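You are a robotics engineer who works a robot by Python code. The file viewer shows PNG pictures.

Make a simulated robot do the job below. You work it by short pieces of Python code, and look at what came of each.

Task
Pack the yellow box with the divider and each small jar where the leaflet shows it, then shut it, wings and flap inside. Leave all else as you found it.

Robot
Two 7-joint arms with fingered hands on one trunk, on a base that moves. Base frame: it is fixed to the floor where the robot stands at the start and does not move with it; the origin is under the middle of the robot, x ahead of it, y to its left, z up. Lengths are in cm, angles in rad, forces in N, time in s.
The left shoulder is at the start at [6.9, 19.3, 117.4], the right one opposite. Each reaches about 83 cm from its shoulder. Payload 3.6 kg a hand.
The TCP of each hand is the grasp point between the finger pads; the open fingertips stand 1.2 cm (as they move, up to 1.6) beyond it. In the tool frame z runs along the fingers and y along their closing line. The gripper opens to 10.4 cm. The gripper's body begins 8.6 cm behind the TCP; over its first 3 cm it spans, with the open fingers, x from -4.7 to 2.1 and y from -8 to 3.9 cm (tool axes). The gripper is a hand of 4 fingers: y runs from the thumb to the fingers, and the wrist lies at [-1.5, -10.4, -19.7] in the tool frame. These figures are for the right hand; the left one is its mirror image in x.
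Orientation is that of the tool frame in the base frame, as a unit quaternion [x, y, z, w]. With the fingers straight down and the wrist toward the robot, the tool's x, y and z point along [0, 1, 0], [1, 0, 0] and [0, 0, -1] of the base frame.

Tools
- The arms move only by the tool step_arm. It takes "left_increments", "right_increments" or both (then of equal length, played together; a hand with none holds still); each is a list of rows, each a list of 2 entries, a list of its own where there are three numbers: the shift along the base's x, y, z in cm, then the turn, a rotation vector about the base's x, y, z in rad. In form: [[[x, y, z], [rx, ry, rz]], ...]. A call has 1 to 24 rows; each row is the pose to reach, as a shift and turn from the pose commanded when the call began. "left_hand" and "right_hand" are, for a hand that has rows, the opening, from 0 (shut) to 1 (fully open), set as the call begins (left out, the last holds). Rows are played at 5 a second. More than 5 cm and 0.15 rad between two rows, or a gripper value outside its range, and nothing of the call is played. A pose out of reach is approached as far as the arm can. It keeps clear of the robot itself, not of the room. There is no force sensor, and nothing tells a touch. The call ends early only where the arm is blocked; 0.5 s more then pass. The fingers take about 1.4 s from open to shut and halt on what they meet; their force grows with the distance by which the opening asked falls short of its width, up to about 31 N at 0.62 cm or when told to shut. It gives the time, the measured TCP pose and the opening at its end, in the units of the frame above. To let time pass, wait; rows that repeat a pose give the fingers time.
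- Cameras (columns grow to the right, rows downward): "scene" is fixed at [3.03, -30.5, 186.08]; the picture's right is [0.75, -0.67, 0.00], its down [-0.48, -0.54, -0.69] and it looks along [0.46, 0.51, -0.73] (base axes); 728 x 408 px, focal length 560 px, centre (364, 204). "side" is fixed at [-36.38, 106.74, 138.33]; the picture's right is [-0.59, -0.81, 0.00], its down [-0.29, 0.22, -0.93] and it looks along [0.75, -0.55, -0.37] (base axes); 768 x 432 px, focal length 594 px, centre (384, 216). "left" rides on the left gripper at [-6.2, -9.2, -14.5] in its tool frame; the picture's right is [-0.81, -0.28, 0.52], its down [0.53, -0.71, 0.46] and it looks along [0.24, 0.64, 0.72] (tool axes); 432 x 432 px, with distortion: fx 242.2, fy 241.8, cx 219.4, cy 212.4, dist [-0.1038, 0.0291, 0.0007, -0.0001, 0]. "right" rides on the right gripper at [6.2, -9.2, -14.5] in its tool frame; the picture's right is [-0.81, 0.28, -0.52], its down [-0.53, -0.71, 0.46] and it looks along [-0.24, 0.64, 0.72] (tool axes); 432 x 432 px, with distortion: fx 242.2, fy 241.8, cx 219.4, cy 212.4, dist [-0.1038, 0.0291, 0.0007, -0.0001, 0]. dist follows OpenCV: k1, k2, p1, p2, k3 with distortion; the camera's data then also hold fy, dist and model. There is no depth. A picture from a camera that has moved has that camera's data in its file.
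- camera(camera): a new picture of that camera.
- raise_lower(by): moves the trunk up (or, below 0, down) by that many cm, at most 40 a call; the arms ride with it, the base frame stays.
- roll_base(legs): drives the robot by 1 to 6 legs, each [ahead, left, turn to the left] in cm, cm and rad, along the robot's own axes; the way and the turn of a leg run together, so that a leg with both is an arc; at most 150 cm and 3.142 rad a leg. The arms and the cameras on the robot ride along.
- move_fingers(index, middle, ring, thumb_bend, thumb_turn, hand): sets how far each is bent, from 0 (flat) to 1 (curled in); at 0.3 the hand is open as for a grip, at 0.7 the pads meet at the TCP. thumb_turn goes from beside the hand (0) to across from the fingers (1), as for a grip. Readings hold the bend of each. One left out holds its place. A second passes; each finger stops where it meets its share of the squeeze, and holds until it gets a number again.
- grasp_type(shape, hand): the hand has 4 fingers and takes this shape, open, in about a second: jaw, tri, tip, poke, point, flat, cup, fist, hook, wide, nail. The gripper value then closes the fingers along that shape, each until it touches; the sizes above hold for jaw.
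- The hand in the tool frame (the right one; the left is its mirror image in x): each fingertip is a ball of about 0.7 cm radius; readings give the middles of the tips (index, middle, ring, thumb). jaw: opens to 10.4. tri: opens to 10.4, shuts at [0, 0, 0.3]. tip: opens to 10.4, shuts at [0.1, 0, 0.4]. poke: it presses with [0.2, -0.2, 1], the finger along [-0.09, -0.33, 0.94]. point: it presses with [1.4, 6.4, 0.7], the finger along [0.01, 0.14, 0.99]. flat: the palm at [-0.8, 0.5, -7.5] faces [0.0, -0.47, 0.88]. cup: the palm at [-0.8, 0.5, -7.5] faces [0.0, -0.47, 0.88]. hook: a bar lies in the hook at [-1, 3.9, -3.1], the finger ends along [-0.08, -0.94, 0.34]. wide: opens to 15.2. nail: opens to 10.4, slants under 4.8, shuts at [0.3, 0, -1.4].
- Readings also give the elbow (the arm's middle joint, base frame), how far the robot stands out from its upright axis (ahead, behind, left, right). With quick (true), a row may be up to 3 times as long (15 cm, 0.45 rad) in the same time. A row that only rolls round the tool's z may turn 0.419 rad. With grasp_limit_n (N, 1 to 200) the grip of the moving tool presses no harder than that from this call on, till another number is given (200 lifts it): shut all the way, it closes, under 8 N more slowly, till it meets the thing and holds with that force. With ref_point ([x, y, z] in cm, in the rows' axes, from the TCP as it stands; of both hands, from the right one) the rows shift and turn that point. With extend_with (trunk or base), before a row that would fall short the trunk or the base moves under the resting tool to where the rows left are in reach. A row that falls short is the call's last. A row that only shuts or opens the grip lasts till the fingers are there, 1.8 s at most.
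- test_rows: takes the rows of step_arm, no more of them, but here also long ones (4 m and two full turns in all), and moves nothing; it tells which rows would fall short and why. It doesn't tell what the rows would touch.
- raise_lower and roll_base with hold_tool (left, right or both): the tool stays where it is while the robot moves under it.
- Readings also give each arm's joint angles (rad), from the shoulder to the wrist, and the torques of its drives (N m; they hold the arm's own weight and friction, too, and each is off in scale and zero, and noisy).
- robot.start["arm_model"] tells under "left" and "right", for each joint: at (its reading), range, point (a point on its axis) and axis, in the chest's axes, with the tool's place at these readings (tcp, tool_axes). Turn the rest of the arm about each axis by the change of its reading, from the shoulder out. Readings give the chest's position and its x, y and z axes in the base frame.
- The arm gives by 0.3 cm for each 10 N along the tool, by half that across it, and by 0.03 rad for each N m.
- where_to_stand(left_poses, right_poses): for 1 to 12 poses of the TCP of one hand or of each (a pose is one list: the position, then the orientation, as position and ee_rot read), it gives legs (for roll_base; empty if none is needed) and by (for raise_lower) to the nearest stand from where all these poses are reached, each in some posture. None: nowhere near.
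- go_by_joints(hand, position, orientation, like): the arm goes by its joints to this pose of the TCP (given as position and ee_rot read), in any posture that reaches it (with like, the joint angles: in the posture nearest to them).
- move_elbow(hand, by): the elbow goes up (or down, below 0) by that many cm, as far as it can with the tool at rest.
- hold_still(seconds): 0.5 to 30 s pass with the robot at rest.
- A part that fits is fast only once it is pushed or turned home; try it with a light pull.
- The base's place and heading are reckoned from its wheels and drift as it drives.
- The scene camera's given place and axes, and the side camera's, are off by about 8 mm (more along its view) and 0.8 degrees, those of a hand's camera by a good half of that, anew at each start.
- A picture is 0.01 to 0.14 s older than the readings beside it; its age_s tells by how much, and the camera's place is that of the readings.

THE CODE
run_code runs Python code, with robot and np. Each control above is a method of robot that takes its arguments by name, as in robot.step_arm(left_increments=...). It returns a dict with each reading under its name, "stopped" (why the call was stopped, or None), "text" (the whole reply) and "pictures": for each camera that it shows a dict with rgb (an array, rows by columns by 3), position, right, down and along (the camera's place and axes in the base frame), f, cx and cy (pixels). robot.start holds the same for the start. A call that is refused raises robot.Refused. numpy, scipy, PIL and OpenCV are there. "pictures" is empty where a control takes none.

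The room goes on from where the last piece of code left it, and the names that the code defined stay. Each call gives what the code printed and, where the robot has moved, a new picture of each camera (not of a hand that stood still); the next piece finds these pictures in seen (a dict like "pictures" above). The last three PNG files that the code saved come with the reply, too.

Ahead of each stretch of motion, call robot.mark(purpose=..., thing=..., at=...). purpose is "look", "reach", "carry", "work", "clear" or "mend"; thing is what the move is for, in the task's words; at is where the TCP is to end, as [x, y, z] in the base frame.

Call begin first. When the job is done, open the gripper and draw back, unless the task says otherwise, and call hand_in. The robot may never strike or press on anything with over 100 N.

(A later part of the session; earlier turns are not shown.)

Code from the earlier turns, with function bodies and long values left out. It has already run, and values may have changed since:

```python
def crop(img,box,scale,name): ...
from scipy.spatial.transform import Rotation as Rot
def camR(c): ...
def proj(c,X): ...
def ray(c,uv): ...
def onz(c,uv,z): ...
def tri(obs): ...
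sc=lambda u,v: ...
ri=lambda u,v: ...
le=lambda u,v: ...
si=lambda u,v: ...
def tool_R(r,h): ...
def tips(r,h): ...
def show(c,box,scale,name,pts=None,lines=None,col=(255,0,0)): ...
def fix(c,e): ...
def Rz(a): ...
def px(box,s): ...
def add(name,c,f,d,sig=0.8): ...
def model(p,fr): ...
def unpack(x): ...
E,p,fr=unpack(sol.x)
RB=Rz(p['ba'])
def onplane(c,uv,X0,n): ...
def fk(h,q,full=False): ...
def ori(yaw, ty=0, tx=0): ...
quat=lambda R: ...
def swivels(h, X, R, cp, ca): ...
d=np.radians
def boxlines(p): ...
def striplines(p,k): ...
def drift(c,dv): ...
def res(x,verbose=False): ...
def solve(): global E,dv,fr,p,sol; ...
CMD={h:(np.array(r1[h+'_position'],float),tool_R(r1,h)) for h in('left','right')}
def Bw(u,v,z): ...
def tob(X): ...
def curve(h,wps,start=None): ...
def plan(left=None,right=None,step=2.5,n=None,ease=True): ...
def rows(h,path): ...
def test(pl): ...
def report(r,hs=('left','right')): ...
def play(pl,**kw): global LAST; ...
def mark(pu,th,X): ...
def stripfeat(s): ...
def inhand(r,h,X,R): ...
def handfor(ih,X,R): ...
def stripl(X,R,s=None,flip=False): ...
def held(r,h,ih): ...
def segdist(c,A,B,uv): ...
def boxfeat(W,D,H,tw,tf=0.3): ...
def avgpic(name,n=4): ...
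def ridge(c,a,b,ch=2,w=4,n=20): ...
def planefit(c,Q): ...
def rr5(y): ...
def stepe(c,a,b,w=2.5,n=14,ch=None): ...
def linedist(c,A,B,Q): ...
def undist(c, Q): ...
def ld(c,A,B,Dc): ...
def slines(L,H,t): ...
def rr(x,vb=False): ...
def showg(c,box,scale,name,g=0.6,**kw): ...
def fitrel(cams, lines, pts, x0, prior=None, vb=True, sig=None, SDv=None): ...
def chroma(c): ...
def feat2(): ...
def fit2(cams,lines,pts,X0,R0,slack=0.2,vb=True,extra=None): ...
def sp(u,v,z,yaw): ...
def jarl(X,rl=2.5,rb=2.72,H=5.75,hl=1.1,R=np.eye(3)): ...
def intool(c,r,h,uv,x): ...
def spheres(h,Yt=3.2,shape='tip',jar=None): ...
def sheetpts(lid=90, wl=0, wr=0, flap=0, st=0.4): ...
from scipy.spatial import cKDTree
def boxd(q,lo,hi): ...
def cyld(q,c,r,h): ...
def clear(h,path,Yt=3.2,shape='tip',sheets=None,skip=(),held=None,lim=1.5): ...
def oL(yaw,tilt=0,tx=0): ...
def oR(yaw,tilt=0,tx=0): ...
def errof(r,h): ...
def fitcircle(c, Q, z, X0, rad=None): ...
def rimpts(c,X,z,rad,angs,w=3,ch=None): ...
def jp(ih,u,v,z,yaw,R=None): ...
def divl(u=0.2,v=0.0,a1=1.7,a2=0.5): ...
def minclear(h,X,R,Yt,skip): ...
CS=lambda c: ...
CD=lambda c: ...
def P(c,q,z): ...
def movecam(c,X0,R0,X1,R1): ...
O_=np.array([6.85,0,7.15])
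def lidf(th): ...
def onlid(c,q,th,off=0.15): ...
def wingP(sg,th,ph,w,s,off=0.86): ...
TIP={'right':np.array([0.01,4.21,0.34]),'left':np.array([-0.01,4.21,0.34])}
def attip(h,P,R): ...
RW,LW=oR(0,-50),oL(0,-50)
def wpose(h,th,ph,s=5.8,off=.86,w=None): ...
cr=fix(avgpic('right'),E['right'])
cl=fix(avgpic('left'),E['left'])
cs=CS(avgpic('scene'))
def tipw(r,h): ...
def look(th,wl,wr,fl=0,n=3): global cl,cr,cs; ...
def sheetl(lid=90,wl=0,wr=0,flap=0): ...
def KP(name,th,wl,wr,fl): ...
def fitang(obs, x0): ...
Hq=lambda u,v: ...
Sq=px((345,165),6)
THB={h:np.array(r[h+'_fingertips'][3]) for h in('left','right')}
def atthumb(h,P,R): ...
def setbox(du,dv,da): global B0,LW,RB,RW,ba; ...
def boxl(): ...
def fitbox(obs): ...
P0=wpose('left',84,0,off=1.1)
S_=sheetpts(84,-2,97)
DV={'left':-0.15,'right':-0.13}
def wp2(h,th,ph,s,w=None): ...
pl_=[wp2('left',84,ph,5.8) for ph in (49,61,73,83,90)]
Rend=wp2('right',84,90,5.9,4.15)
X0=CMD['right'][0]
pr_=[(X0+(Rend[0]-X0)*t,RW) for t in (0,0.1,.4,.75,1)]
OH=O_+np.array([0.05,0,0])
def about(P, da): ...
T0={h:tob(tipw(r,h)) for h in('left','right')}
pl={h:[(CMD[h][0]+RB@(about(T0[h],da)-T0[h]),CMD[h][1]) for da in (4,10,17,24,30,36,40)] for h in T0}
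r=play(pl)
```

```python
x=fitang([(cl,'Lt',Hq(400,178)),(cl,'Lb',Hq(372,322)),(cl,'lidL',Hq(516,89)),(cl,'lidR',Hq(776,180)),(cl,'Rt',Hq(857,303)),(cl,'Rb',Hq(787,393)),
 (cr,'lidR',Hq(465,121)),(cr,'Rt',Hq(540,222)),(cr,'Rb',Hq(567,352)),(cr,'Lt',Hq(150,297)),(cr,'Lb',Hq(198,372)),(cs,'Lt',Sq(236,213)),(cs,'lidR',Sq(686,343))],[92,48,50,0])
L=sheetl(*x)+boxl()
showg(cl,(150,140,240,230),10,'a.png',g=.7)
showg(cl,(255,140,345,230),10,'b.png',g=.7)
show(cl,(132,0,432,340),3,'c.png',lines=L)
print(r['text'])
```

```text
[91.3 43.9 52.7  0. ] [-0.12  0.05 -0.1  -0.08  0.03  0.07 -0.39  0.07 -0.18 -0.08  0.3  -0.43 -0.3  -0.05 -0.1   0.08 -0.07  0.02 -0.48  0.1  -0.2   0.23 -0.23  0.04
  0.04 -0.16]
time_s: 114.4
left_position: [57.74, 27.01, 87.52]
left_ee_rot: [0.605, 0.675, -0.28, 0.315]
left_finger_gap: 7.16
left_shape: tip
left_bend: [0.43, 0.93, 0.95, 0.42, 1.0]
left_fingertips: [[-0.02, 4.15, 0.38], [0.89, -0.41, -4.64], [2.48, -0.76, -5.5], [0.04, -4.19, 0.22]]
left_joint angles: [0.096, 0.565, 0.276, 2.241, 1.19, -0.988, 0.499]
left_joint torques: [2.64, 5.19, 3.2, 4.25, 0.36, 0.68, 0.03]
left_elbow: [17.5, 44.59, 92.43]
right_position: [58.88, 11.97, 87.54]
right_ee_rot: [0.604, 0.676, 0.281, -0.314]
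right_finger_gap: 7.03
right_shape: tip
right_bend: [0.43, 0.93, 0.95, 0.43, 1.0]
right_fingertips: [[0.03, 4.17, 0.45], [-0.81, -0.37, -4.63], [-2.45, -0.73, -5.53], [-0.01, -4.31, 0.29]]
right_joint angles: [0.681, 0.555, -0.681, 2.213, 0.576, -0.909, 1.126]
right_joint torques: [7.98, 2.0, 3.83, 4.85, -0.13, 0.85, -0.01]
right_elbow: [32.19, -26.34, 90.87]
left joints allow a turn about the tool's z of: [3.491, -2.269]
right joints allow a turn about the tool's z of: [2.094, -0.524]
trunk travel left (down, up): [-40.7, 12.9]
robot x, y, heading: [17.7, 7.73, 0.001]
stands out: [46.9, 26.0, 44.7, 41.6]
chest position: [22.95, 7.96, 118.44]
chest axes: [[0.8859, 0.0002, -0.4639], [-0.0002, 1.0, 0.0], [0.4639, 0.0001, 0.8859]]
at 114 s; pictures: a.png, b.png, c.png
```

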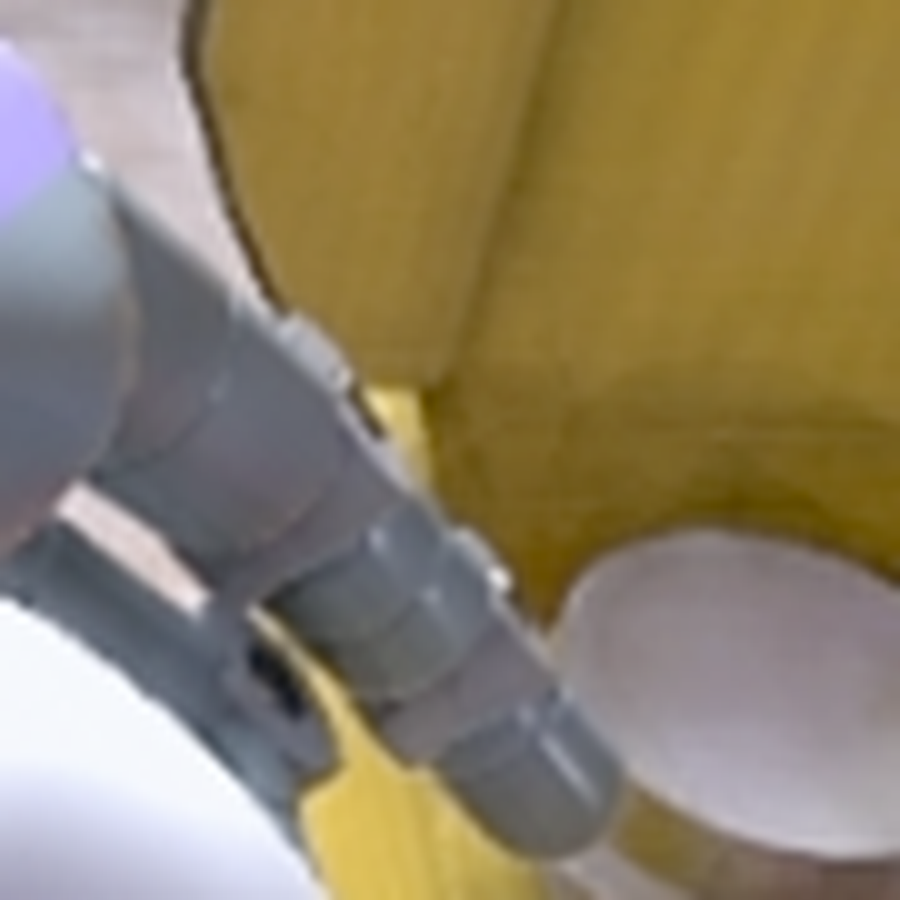

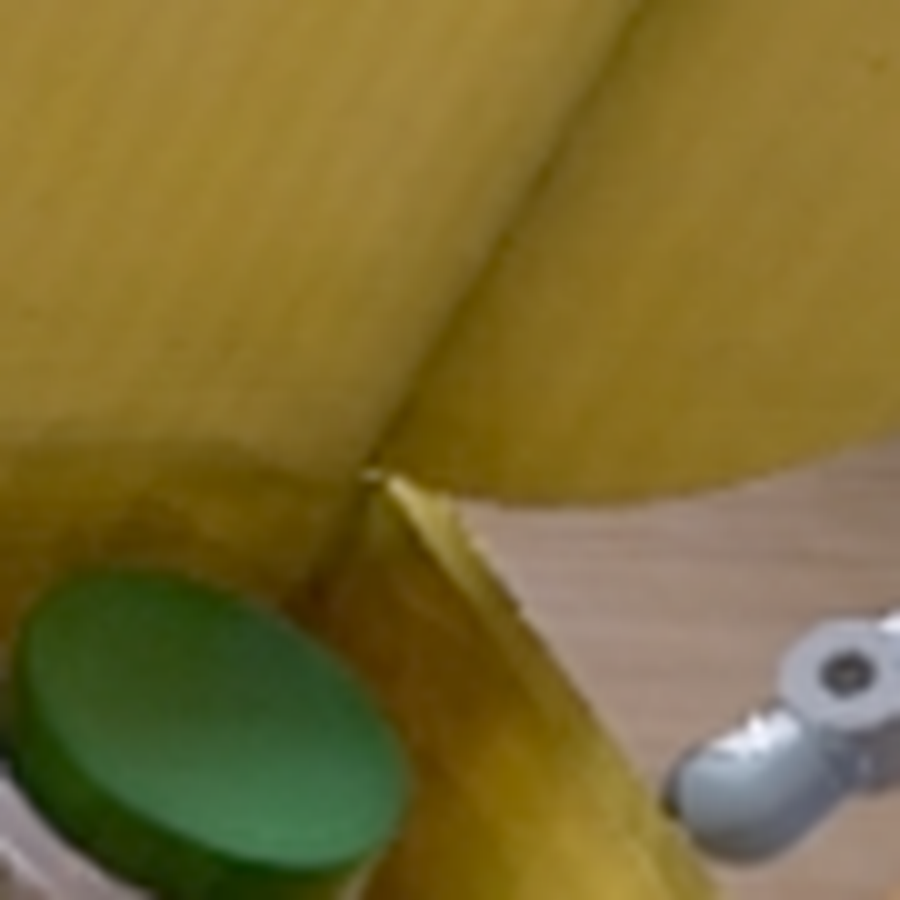

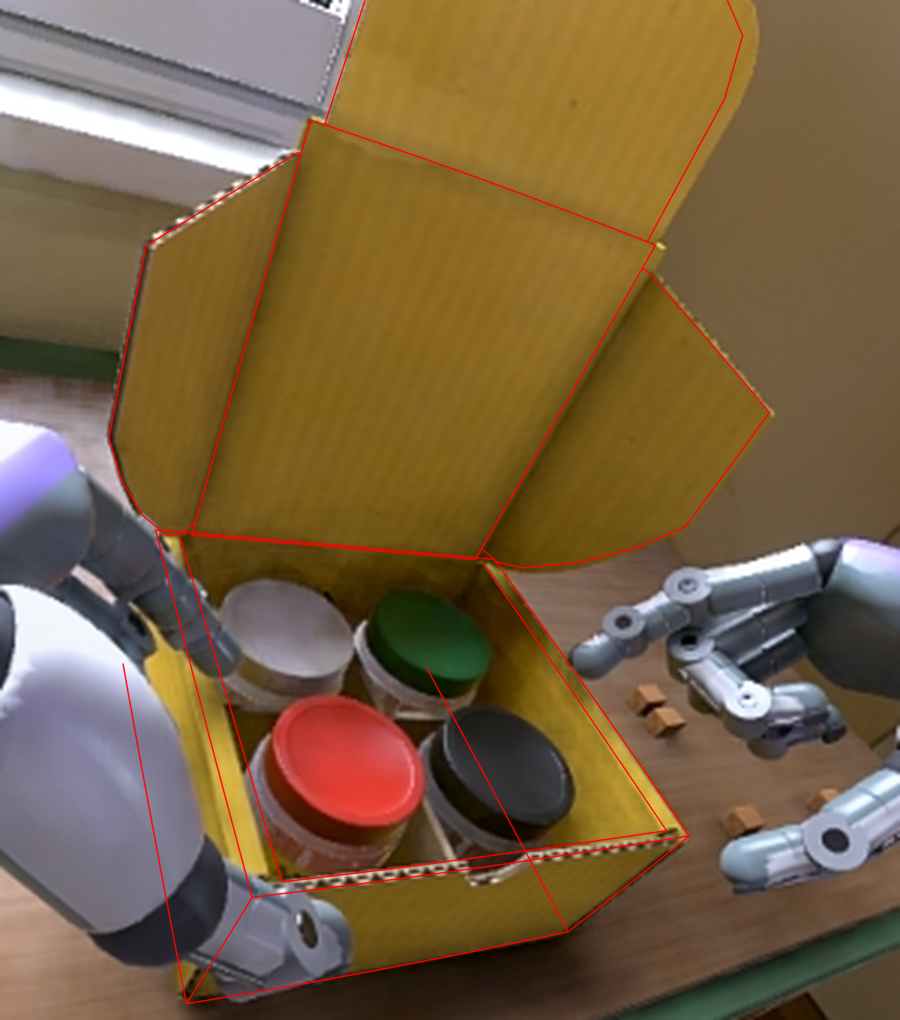

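```python
def Rv(da): return RB@Rot.from_rotvec([0,-d(da),0]).as_matrix()@RB.T   # turn as the lid closes by da
print(RB.T@Rv(30)@RB@[0,0,1])
def RL(th,yaw=-25,tilt=-50): return Rv(90-th)@oL(yaw,tilt)
THB['left']=np.array([0.0,-2.68,0.3])
def Lgrip(th,ph,w=3.7,s=8.6,off=1.05): 
    X,R=atthumb('left',wingP(1,th,ph,w,s,off),RL(th));return X+RB@[0,-0.1,0],R
def Rhold(th,ph,w=3.85,s=8.4,off=1.0):
    X,R=attip('right',wingP(-1,th,ph,w,s,off),RW);return X+RB@[0,-0.07,0],R
RW=oR(0,-50);TIP['right']=np.array([0.0,4.15,0.4])
L0=Lgrip(90,44,w=4.3,off=1.6);R0_=Rhold(90,53,w=4.45,off=1.5)
print(tob(L0[0]),tob(R0_[0]))
pa=plan(left=[(Bw(-3.4,12.3,10.0),oL(-5,-50)),(Bw(2.2,14.6,13.6),oL(-17,-50)),(Bw(6.6,12.0,15.5),oL(-24,-50)),L0],
        right=[(Bw(-4.0,-10.8,10.3),RW),(Bw(-2.2,-12.6,13.6),RW),(Bw(-0.2,-11.8,15.3),RW),R0_],step=2.4)
S_=sheetpts(91,44,53);print(len(pa['left']))
clear('left',pa['left'][:4],Yt=3.8,sheets=S_,lim=3);clear('left',pa['left'][3:],Yt=2.7,sheets=S_,lim=4);clear('right',pa['right'],Yt=4.2,sheets=S_,lim=3)
def sphd(h,pose,S_,Yt,lim=1.2):
    X,R=pose;T={k:cKDTree(v) for k,v in S_.items()};o={}
    for n,c,rr in spheres(h,Yt,'tip'):
        for k,t in T.items():
            v=float(t.query(tob(X+R@c))[0]-.15-rr)
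            if v<lim: o[n+'-'+k]=round(v,2)
    print(h,o)
for th,ph in((90,60),(90,96),(46,95)):
    sphd('left',Lgrip(th,ph),sheetpts(th,ph,ph),2.6);sphd('right',Rhold(th,ph),sheetpts(th,ph,ph),4.2)
test({'left':pa['left']+[Lgrip(90,96),Lgrip(68,96),Lgrip(46,95)],'right':pa['right']+[Rhold(90,96),Rhold(68,96),Rhold(46,95)]})
cp=np.array(r['chest position']) if 'chest position' in r else None
print([k for k in r.keys()])
```

```text
[-0.5  -0.    0.87]
[ 7.59  9.6  15.94] [  0.1  -10.67  15.81]
9
left {'wingL': (1.56, 'itip', 3), 'wallL': (1.32, 'itip', 0), 'wallF': (1.92, 'ttip', 0)}
left {'lid': (2.43, 'itip', 5), 'wingL': (0.37, 'ttip', 5), 'leaflet': (2.73, 'palm', 4)}
right {'wingR': (0.58, 'itip', 8), 'wallR': (1.19, 'itip', 0), 'wallF': (2.07, 'ttip', 0)}
left {'ttip-wingL': -0.03, 'tIP-wingL': 1.15}
right {'itip-wingR': 0.17, 'iDIP-wingR': 1.0}
left {'itip-lid': 0.11, 'iDIP-lid': 0.86, 'ttip-wingL': -0.02}
right {'itip-wingR': 0.11, 'iDIP-wingR': 0.8}
left {'itip-lid': 0.11, 'itip-wingL': 1.15, 'iDIP-lid': 0.85, 'iDIP-wingL': 1.18, 'ttip-wingL': -0.03}
right {'itip-wingR': 0.08, 'iDIP-wingR': 0.76}
every row is in reach
left fingertips at the last pose, as now bent (base frame): [[64.9, 24.4, 94.0], [61.0, 30.1, 94.4], [61.7, 31.8, 94.2], [59.2, 27.6, 88.9]]
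right fingertips at the last pose, as now bent (base frame): [[61.3, 12.9, 89.5], [57.2, 8.1, 92.1], [57.0, 6.3, 91.4], [53.0, 12.1, 89.5]]
['stopped', 'text', 'time_s', 'left_position', 'left_ee_rot', 'left_finger_gap', 'left_shape', 'left_bend', 'left_fingertips', 'left_joint angles', 'left_joint torques', 'left_elbow', 'right_position', 'right_ee_rot', 'right_finger_gap', 'right_shape', 'right_bend', 'right_fingertips', 'right_joint angles', 'right_joint torques', 'right_elbow', "left joints allow a turn about the tool's z of", "right joints allow a turn about the tool's z of", 'trunk travel left (down, up)', 'robot x, y, heading', 'stands out', 'chest position', 'chest axes', 'pictures']
at 114 s; pictures: scene, side
```

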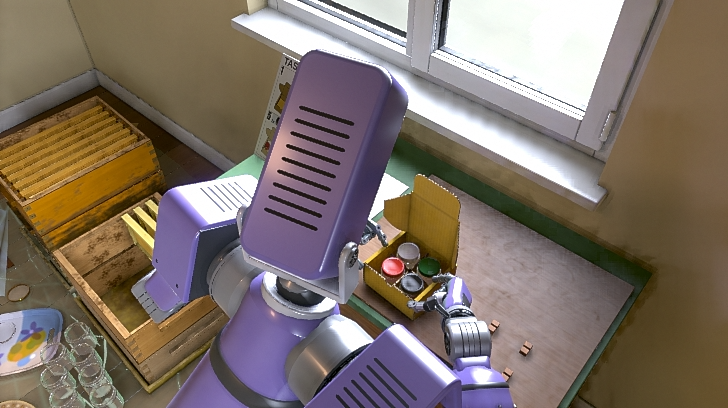

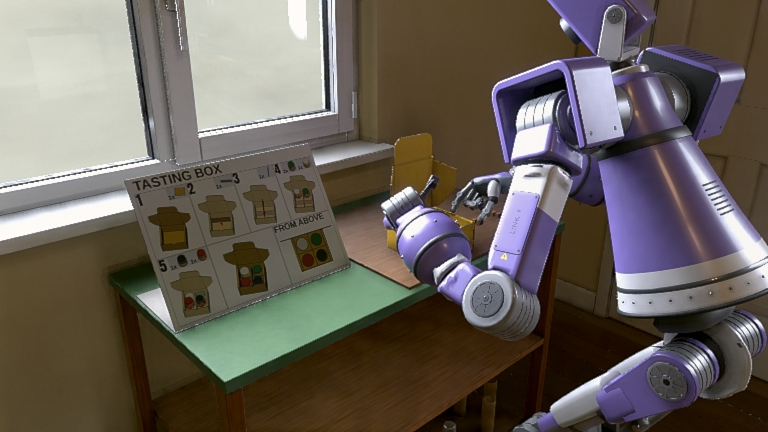

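```python
mark('mend','wings of the yellow box',L0[0])
r=play(pa,left_hand=0.37)
THB['left']=np.array(r['left_fingertips'][3]);print(THB['left'],r['left_fingertips'][0])
fl_=[Lgrip(90,ph,w=4.3-0.6*(ph-44)/52) for ph in (50,61,72,82,90,96)]
fr_2=[Rhold(90,ph,w=4.45-0.6*(ph-53)/43) for ph in (57,66,75,84,91,96)]
mark('work','wings of the yellow box',fl_[-1][0])
r=play({'left':fl_,'right':fr_2})
look(90,96,96)
def thw(r,h): return np.array(r[h+'_position'])+tool_R(r,h)@np.array(r[h+'_fingertips'][3])
print(tob(thw(r,'left')))
```

```text
t 116.7 stopped None
left [69.4  30.35 95.03] box [ 7.6   9.74 16.06] err [0.   0.14 0.11] [-0.1   0.06  0.09] gap 3.88 q [ 0.95  0.76 -0.11  1.53  1.67 -1.39  0.1 ] elb [37.34, 48.4, 98.35]
   tips [[-0.08, 2.63, 0.22], [0.89, -0.41, -4.64], [2.48, -0.76, -5.5], [-0.03, -2.71, 0.36]] bend [0.55, 0.93, 0.95, 0.57, 1.0] tq [8.57, 6.03, 3.96, 3.77, 0.53, 0.5, 0.06]
right [63.54  9.55 94.79] box [  0.09 -10.53  15.82] err [-0.02  0.14  0.01] [-0.17  0.01  0.15] gap 7.03 q [ 0.9   0.59 -0.59  2.22  0.76 -1.07  1.18] elb [37.72, -27.13, 93.86]
   tips [[0.03, 4.17, 0.45], [-0.81, -0.37, -4.63], [-2.45, -0.73, -5.53], [-0.01, -4.31, 0.29]] bend [0.43, 0.93, 0.95, 0.43, 1.0] tq [9.81, 3.1, 5.14, 4.1, -0.19, 0.98, 0.03]
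[-0.03 -2.71  0.36] [-0.08, 2.63, 0.22]
t 118.3 stopped None
left [67.67 26.6  95.19] box [ 5.58  6.14 16.22] err [-0.12  0.03  0.26] [-0.1   0.06  0.09] gap 3.67 q [ 0.88  0.75 -0.12  1.69  1.63 -1.32  0.2 ] elb [36.41, 48.23, 97.13]
   tips [[-0.01, 2.77, 0.39], [0.89, -0.41, -4.64], [2.48, -0.76, -5.5], [0.11, -2.74, 0.23]] bend [0.54, 0.93, 0.95, 0.55, 1.0] tq [8.59, 4.7, 3.71, 3.85, 0.72, 0.62, 0.11]
right [61.98 12.66 94.74] box [-1.21 -7.3  15.77] err [-0.03  0.08 -0.04] [-0.21  0.05  0.08] gap 6.94 q [ 0.89  0.5  -0.65  2.25  0.64 -1.13  1.24] elb [38.04, -25.11, 92.31]
   tips [[0.03, 4.17, 0.45], [-0.81, -0.37, -4.63], [-2.45, -0.73, -5.53], [-0.01, -4.31, 0.29]] bend [0.43, 0.93, 0.95, 0.43, 1.0] tq [10.02, 0.66, 3.95, 4.64, 0.03, 1.29, 0.01]
tips [ 2.96 -6.93 15.5 ] [ 7.96  4.69 15.97]
[ 3.05  7.2  15.99]
at 118 s; pictures: scene, right, left, side, a.png, b.png, c.png
```

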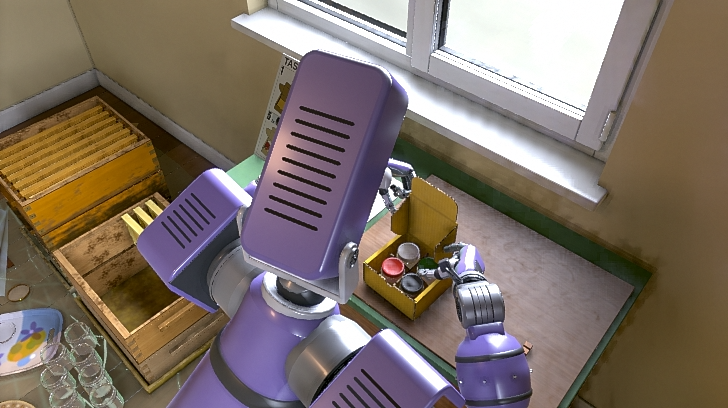

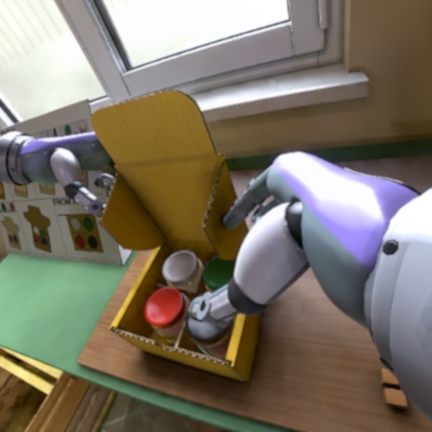

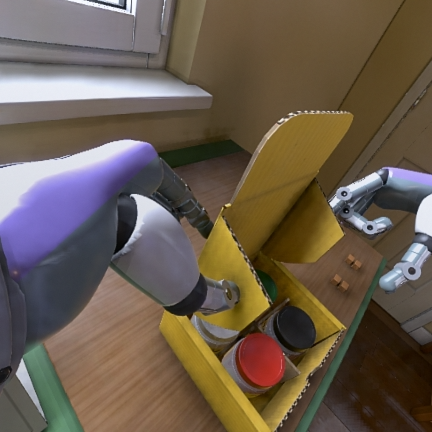

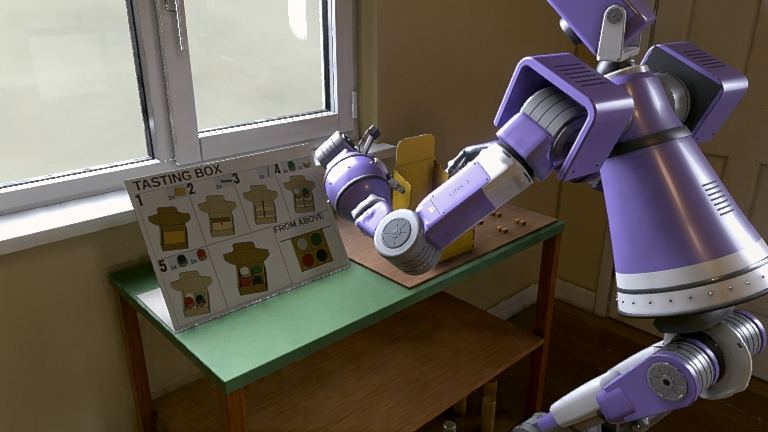

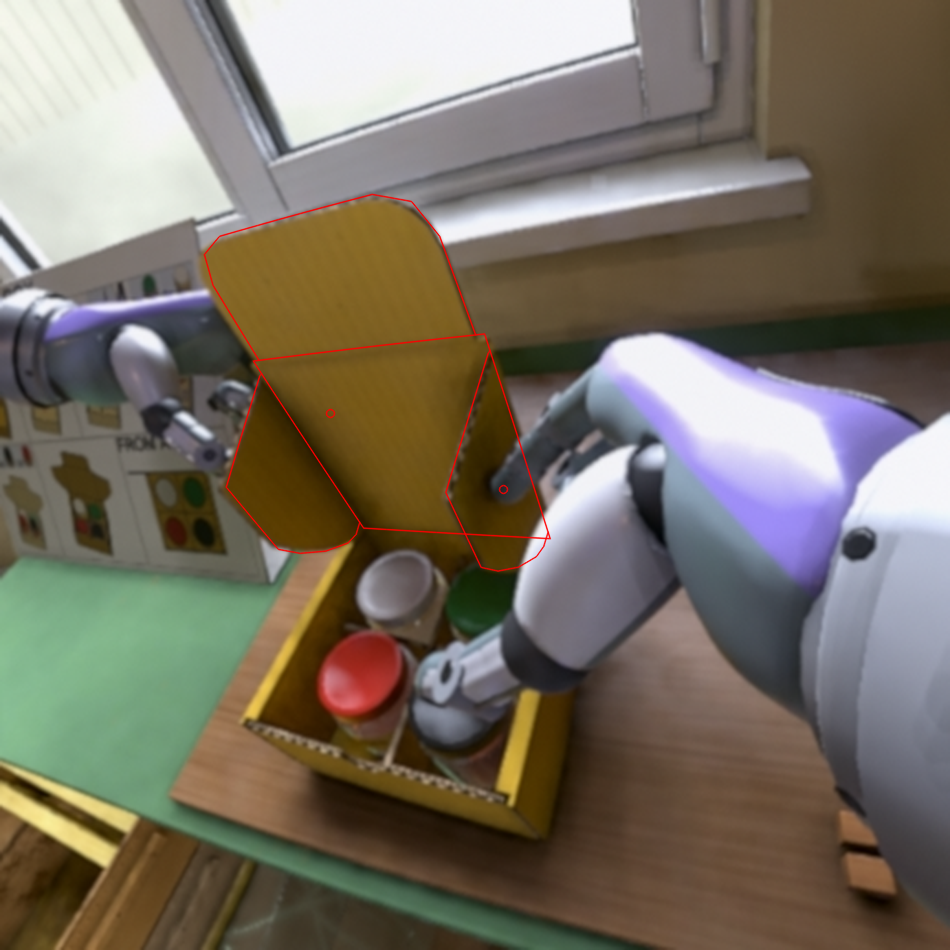

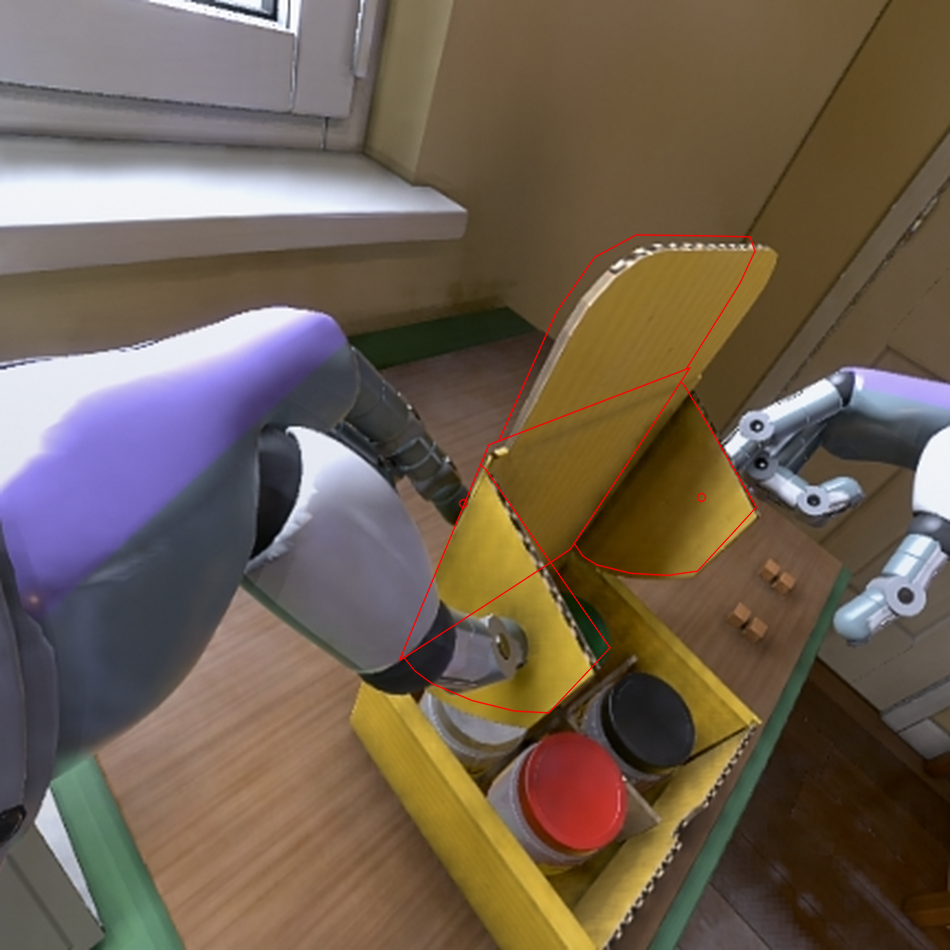

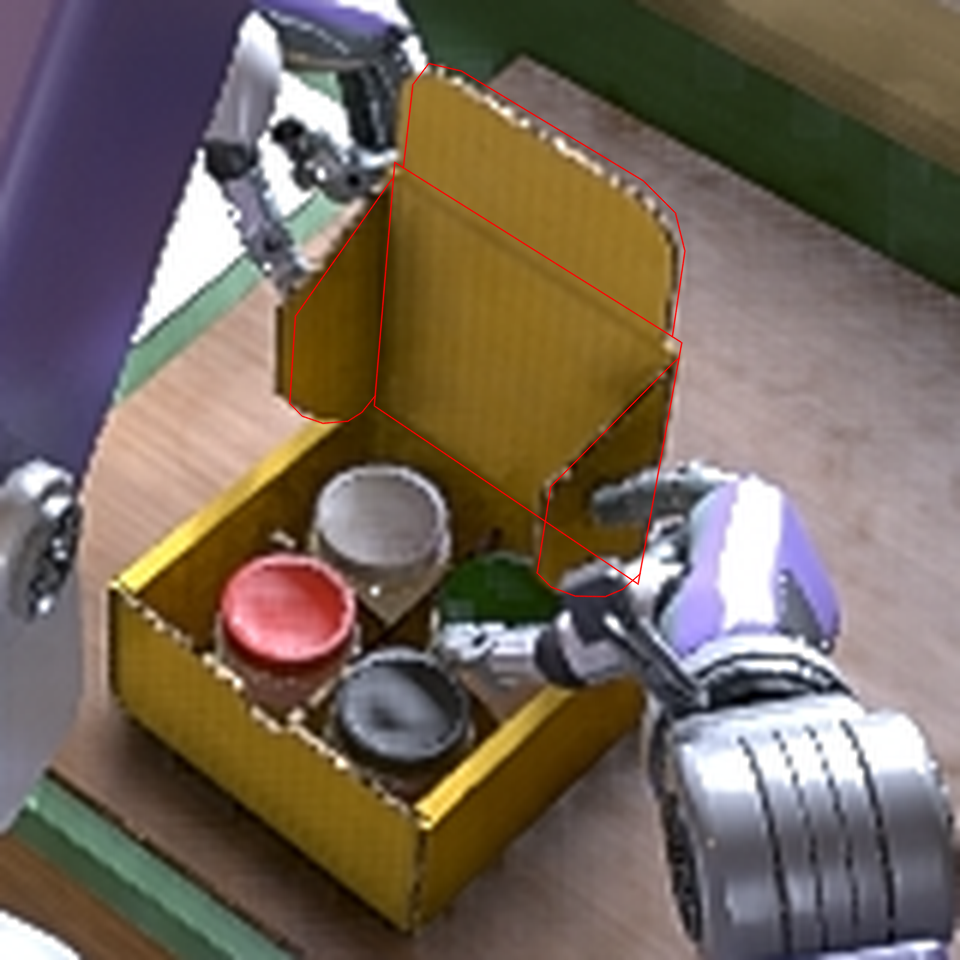

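```python
def Lg(th,ph=96):
    X,R=Lgrip(th,ph);return X+RB@[0,-0.22,0],R
ths=(87,81,74,67,62)
pl={'left':[Lg(t) for t in ths],'right':[Rhold(t-1,96) for t in ths]}
mark('work','lid of the yellow box',Lg(46)[0])
r=play(pl)
look(61,95,96)
print(tob(thw(r,'left')))
```

```text
t 119.9 stopped None
left [63.69 26.23 93.54] box [ 1.58  6.09 14.57] err [-0.13  0.2   0.21] [ 0.17 -0.18  0.11] gap 4.08 q [ 0.46  0.67  0.15  1.99  1.61 -1.04 -0.23] elb [27.15, 47.32, 93.43]
   tips [[-0.01, 2.77, 0.39], [0.89, -0.41, -4.64], [2.48, -0.76, -5.5], [-0.12, -2.73, 0.3]] bend [0.54, 0.93, 0.95, 0.55, 1.0] tq [5.38, 5.06, 2.86, 3.64, 0.6, 0.38, 0.1]
right [58.48 12.39 91.92] box [-4.72 -7.29 12.95] err [0.03 0.1  0.1 ] [-0.09 -0.13 -0.1 ] gap 6.68 q [ 0.74  0.55 -0.68  2.33  0.54 -1.06  1.25] elb [33.92, -25.9, 91.35]
   tips [[0.03, 4.17, 0.45], [-0.81, -0.37, -4.63], [-2.45, -0.73, -5.53], [-0.01, -4.31, 0.29]] bend [0.44, 0.93, 0.95, 0.43, 1.0] tq [8.48, 2.02, 3.54, 4.87, 0.13, 0.97, 0.01]
tips [-0.55 -6.93 12.69] [ 3.8   4.64 15.47]
[-0.67  6.96 13.25]
at 120 s; pictures: scene, right, left, side, a.png, b.png, c.png
```

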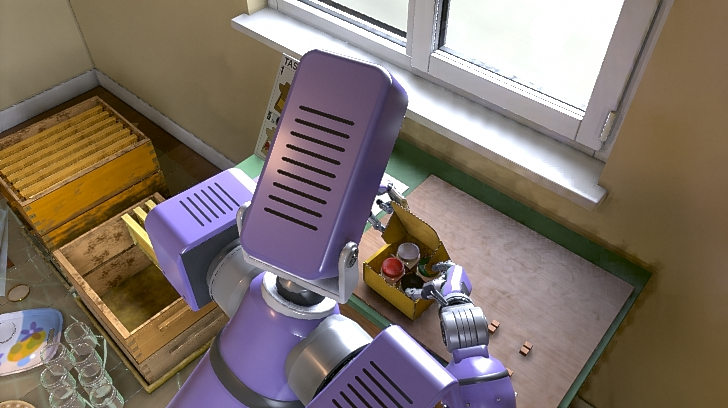

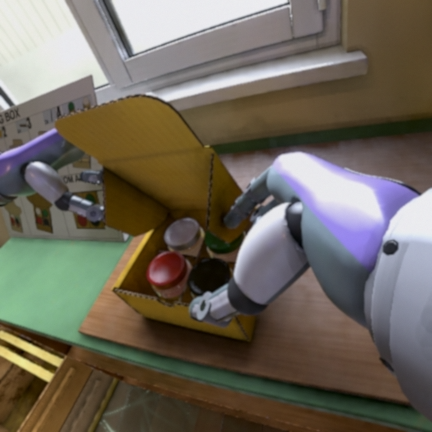

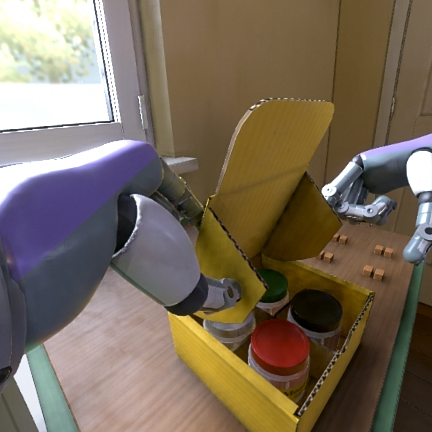

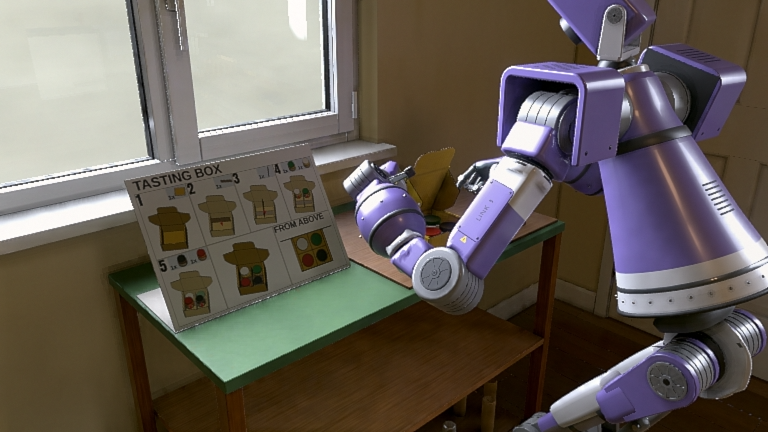

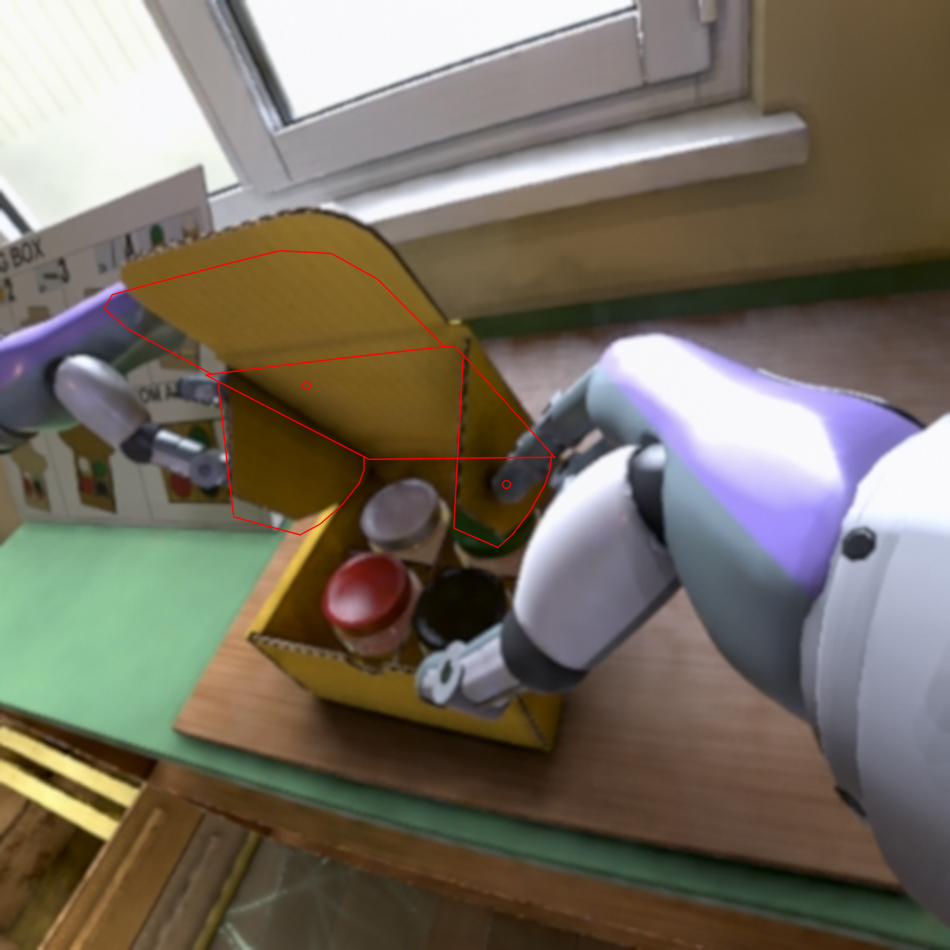

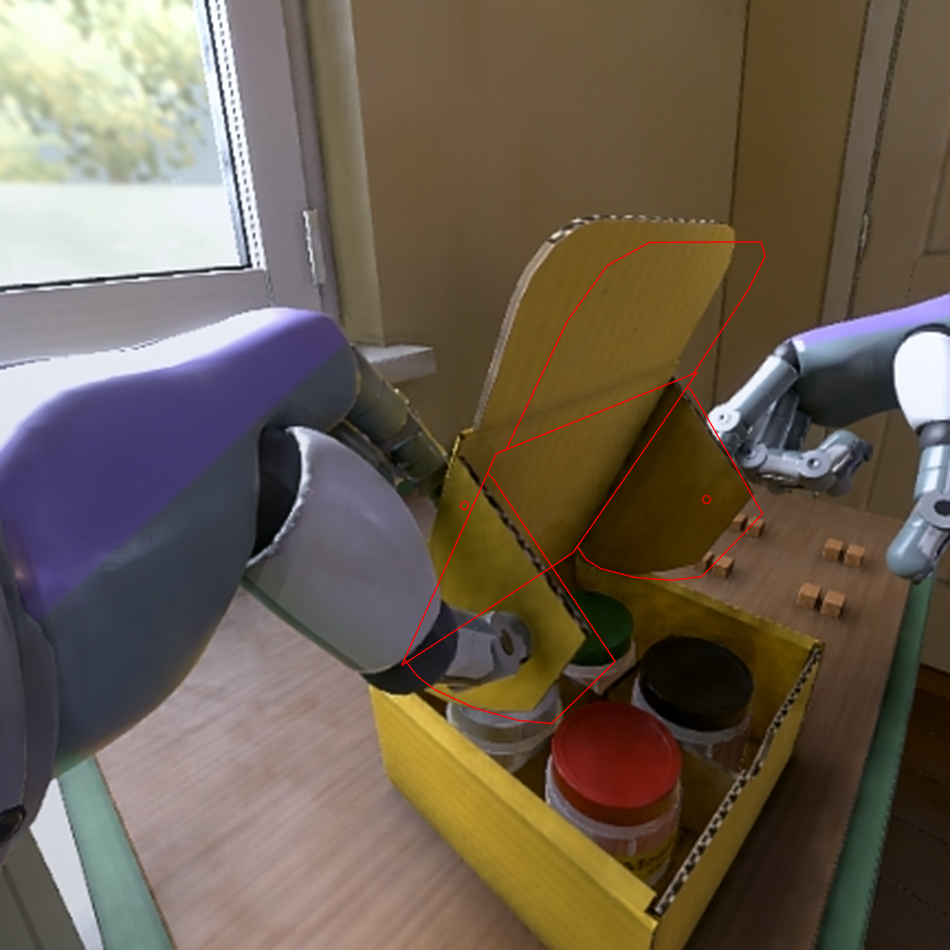

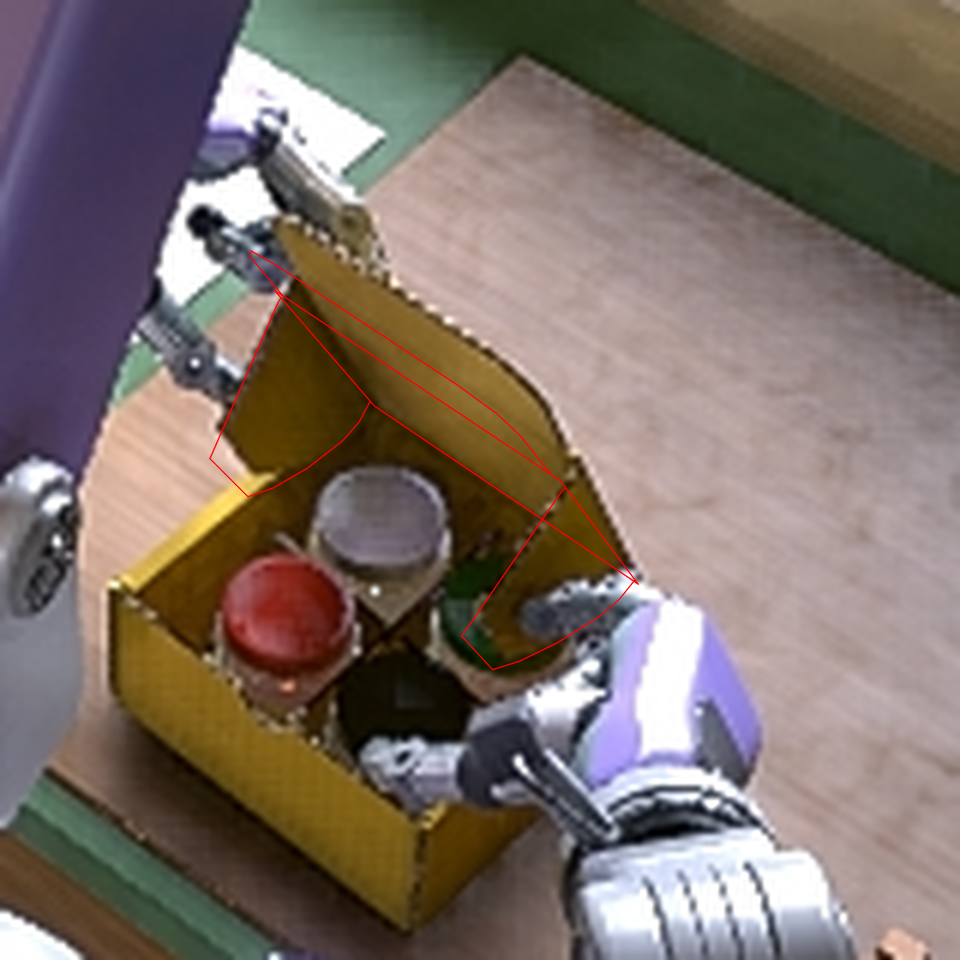

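```python
x=fitang([(cl,'Lt',Hq(586,635)),(cl,'Lb',Hq(533,708)),(cl,'lidL',Hq(465,433)),(cl,'lidR',Hq(681,362)),(cl,'Rt',Hq(753,494)),(cl,'Rb',Hq(697,565)),
 (cr,'lidR',Hq(459,322)),(cr,'Rt',Hq(457,503)),(cr,'Lt',Hq(229,495)),(cr,'Lb',Hq(296,520)),(cs,'Lt',Sq(220,425)),(cs,'lidR',Sq(576,460))],[66,95,96,0])
L=sheetl(*x)+boxl()
cl=fix(avgpic('left',8),E['left']);cr=fix(avgpic('right',8),E['right'])
showg(cl,(150,170,390,410),4,'a.png',g=.6,lines=L)
showg(cl,(240,215,330,305),10,'b.png',g=.5)
showg(cr,(110,180,200,270),10,'c.png',g=.5)
```

```text
[65.5 92.8 95.3  0. ] [ 0.24 -0.    0.3   0.1   0.13 -0.   -0.27 -0.06 -0.04 -0.08  0.11 -0.12  0.03 -0.05 -0.13 -0.01 -0.12  0.07 -0.2   0.21 -0.18  0.24  0.13 -0.15]
at 120 s; pictures: a.png, b.png, c.png
```

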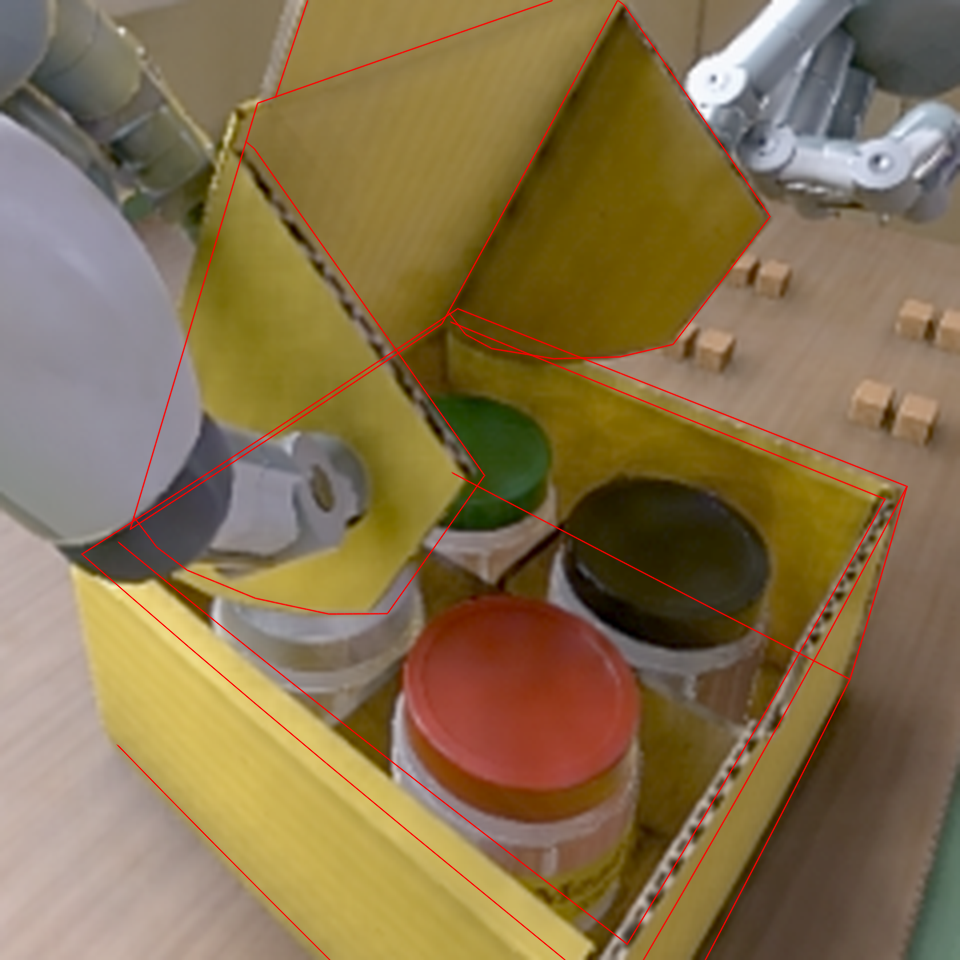

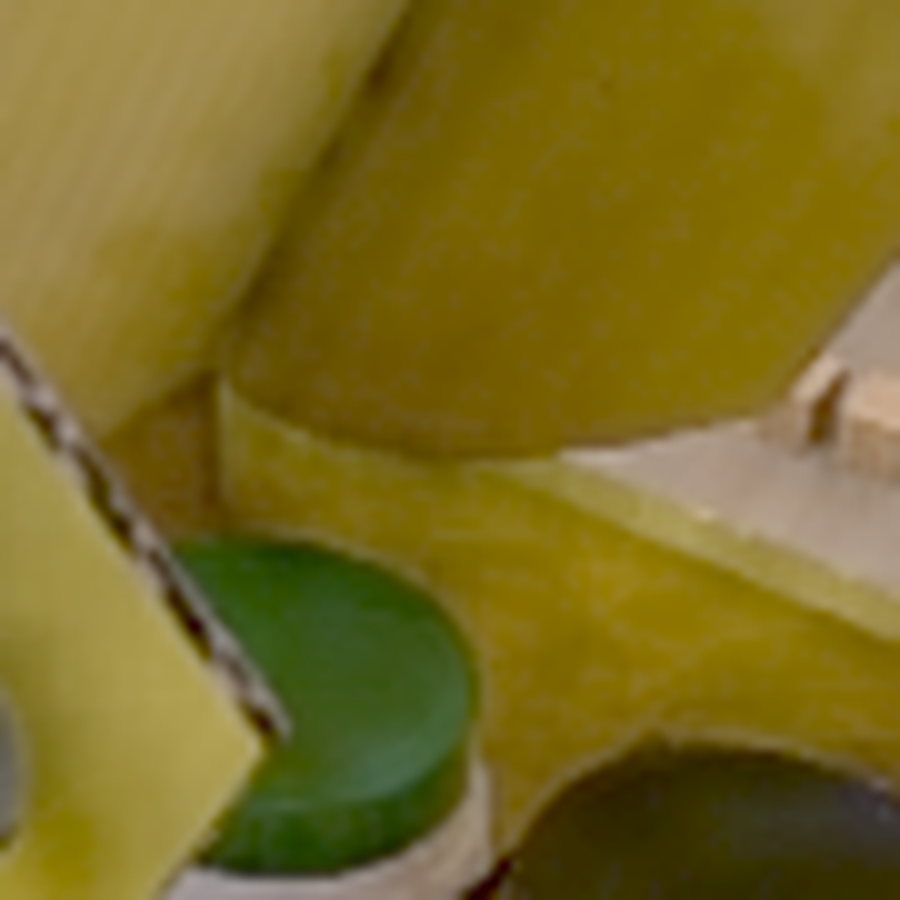

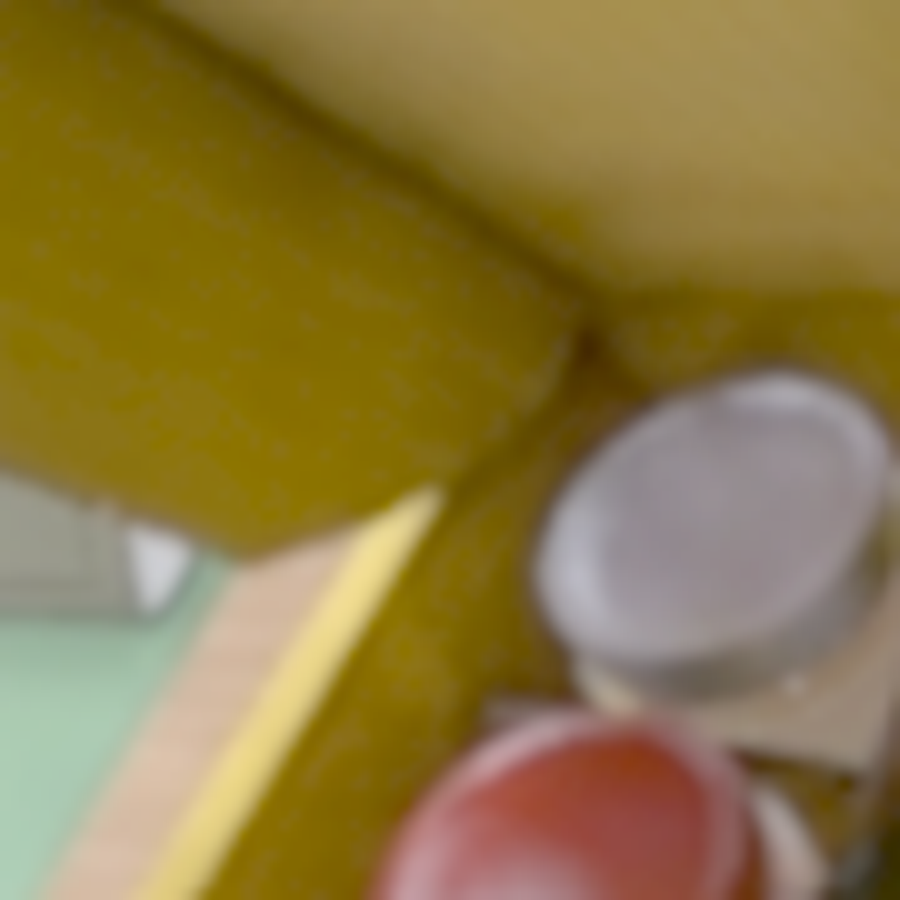

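```python
ths=(58,53,48,44,42)
pl={'left':[Lg(t) for t in ths],'right':[Rhold(t,95.5) for t in ths]}
r=play(pl)
look(46,93,95)
print(tob(thw(r,'left')))
```

```text
t 121.4 stopped None
left [61.63 26.04 91.38] box [-0.49  6.06 12.41] err [-0.05  0.18  0.26] [ 0.2  -0.25  0.27] gap 3.37 q [ 0.27  0.49  0.27  2.04  1.72 -0.97 -0.76] elb [21.7, 42.56, 90.29]
   tips [[0.06, 2.36, 0.38], [0.87, -0.38, -5.09], [2.43, -0.74, -5.82], [0.07, -2.26, 0.14]] bend [0.56, 0.95, 0.97, 0.57, 1.0] tq [3.48, 4.22, 1.9, 4.46, 0.66, 0.2, 0.09]
right [57.1  12.23 89.06] box [-6.11 -7.34 10.09] err [ 0.    0.08 -0.02] [-0.09 -0.13 -0.1 ] gap 6.66 q [ 0.66  0.56 -0.69  2.32  0.48 -0.97  1.23] elb [31.72, -26.47, 91.04]
   tips [[0.01, 4.14, 0.3], [-0.81, -0.37, -4.63], [-2.45, -0.73, -5.53], [-0.01, -4.31, 0.29]] bend [0.43, 0.93, 0.95, 0.43, 1.0] tq [7.43, 1.48, 3.2, 4.89, -0.04, 0.96, 0.0]
tips [-1.97 -7.11  9.91] [ 1.09  4.84 13.73]
[-1.77  6.96 10.77]
at 121 s; pictures: scene, right, left, side, a.png, b.png, c.png
```

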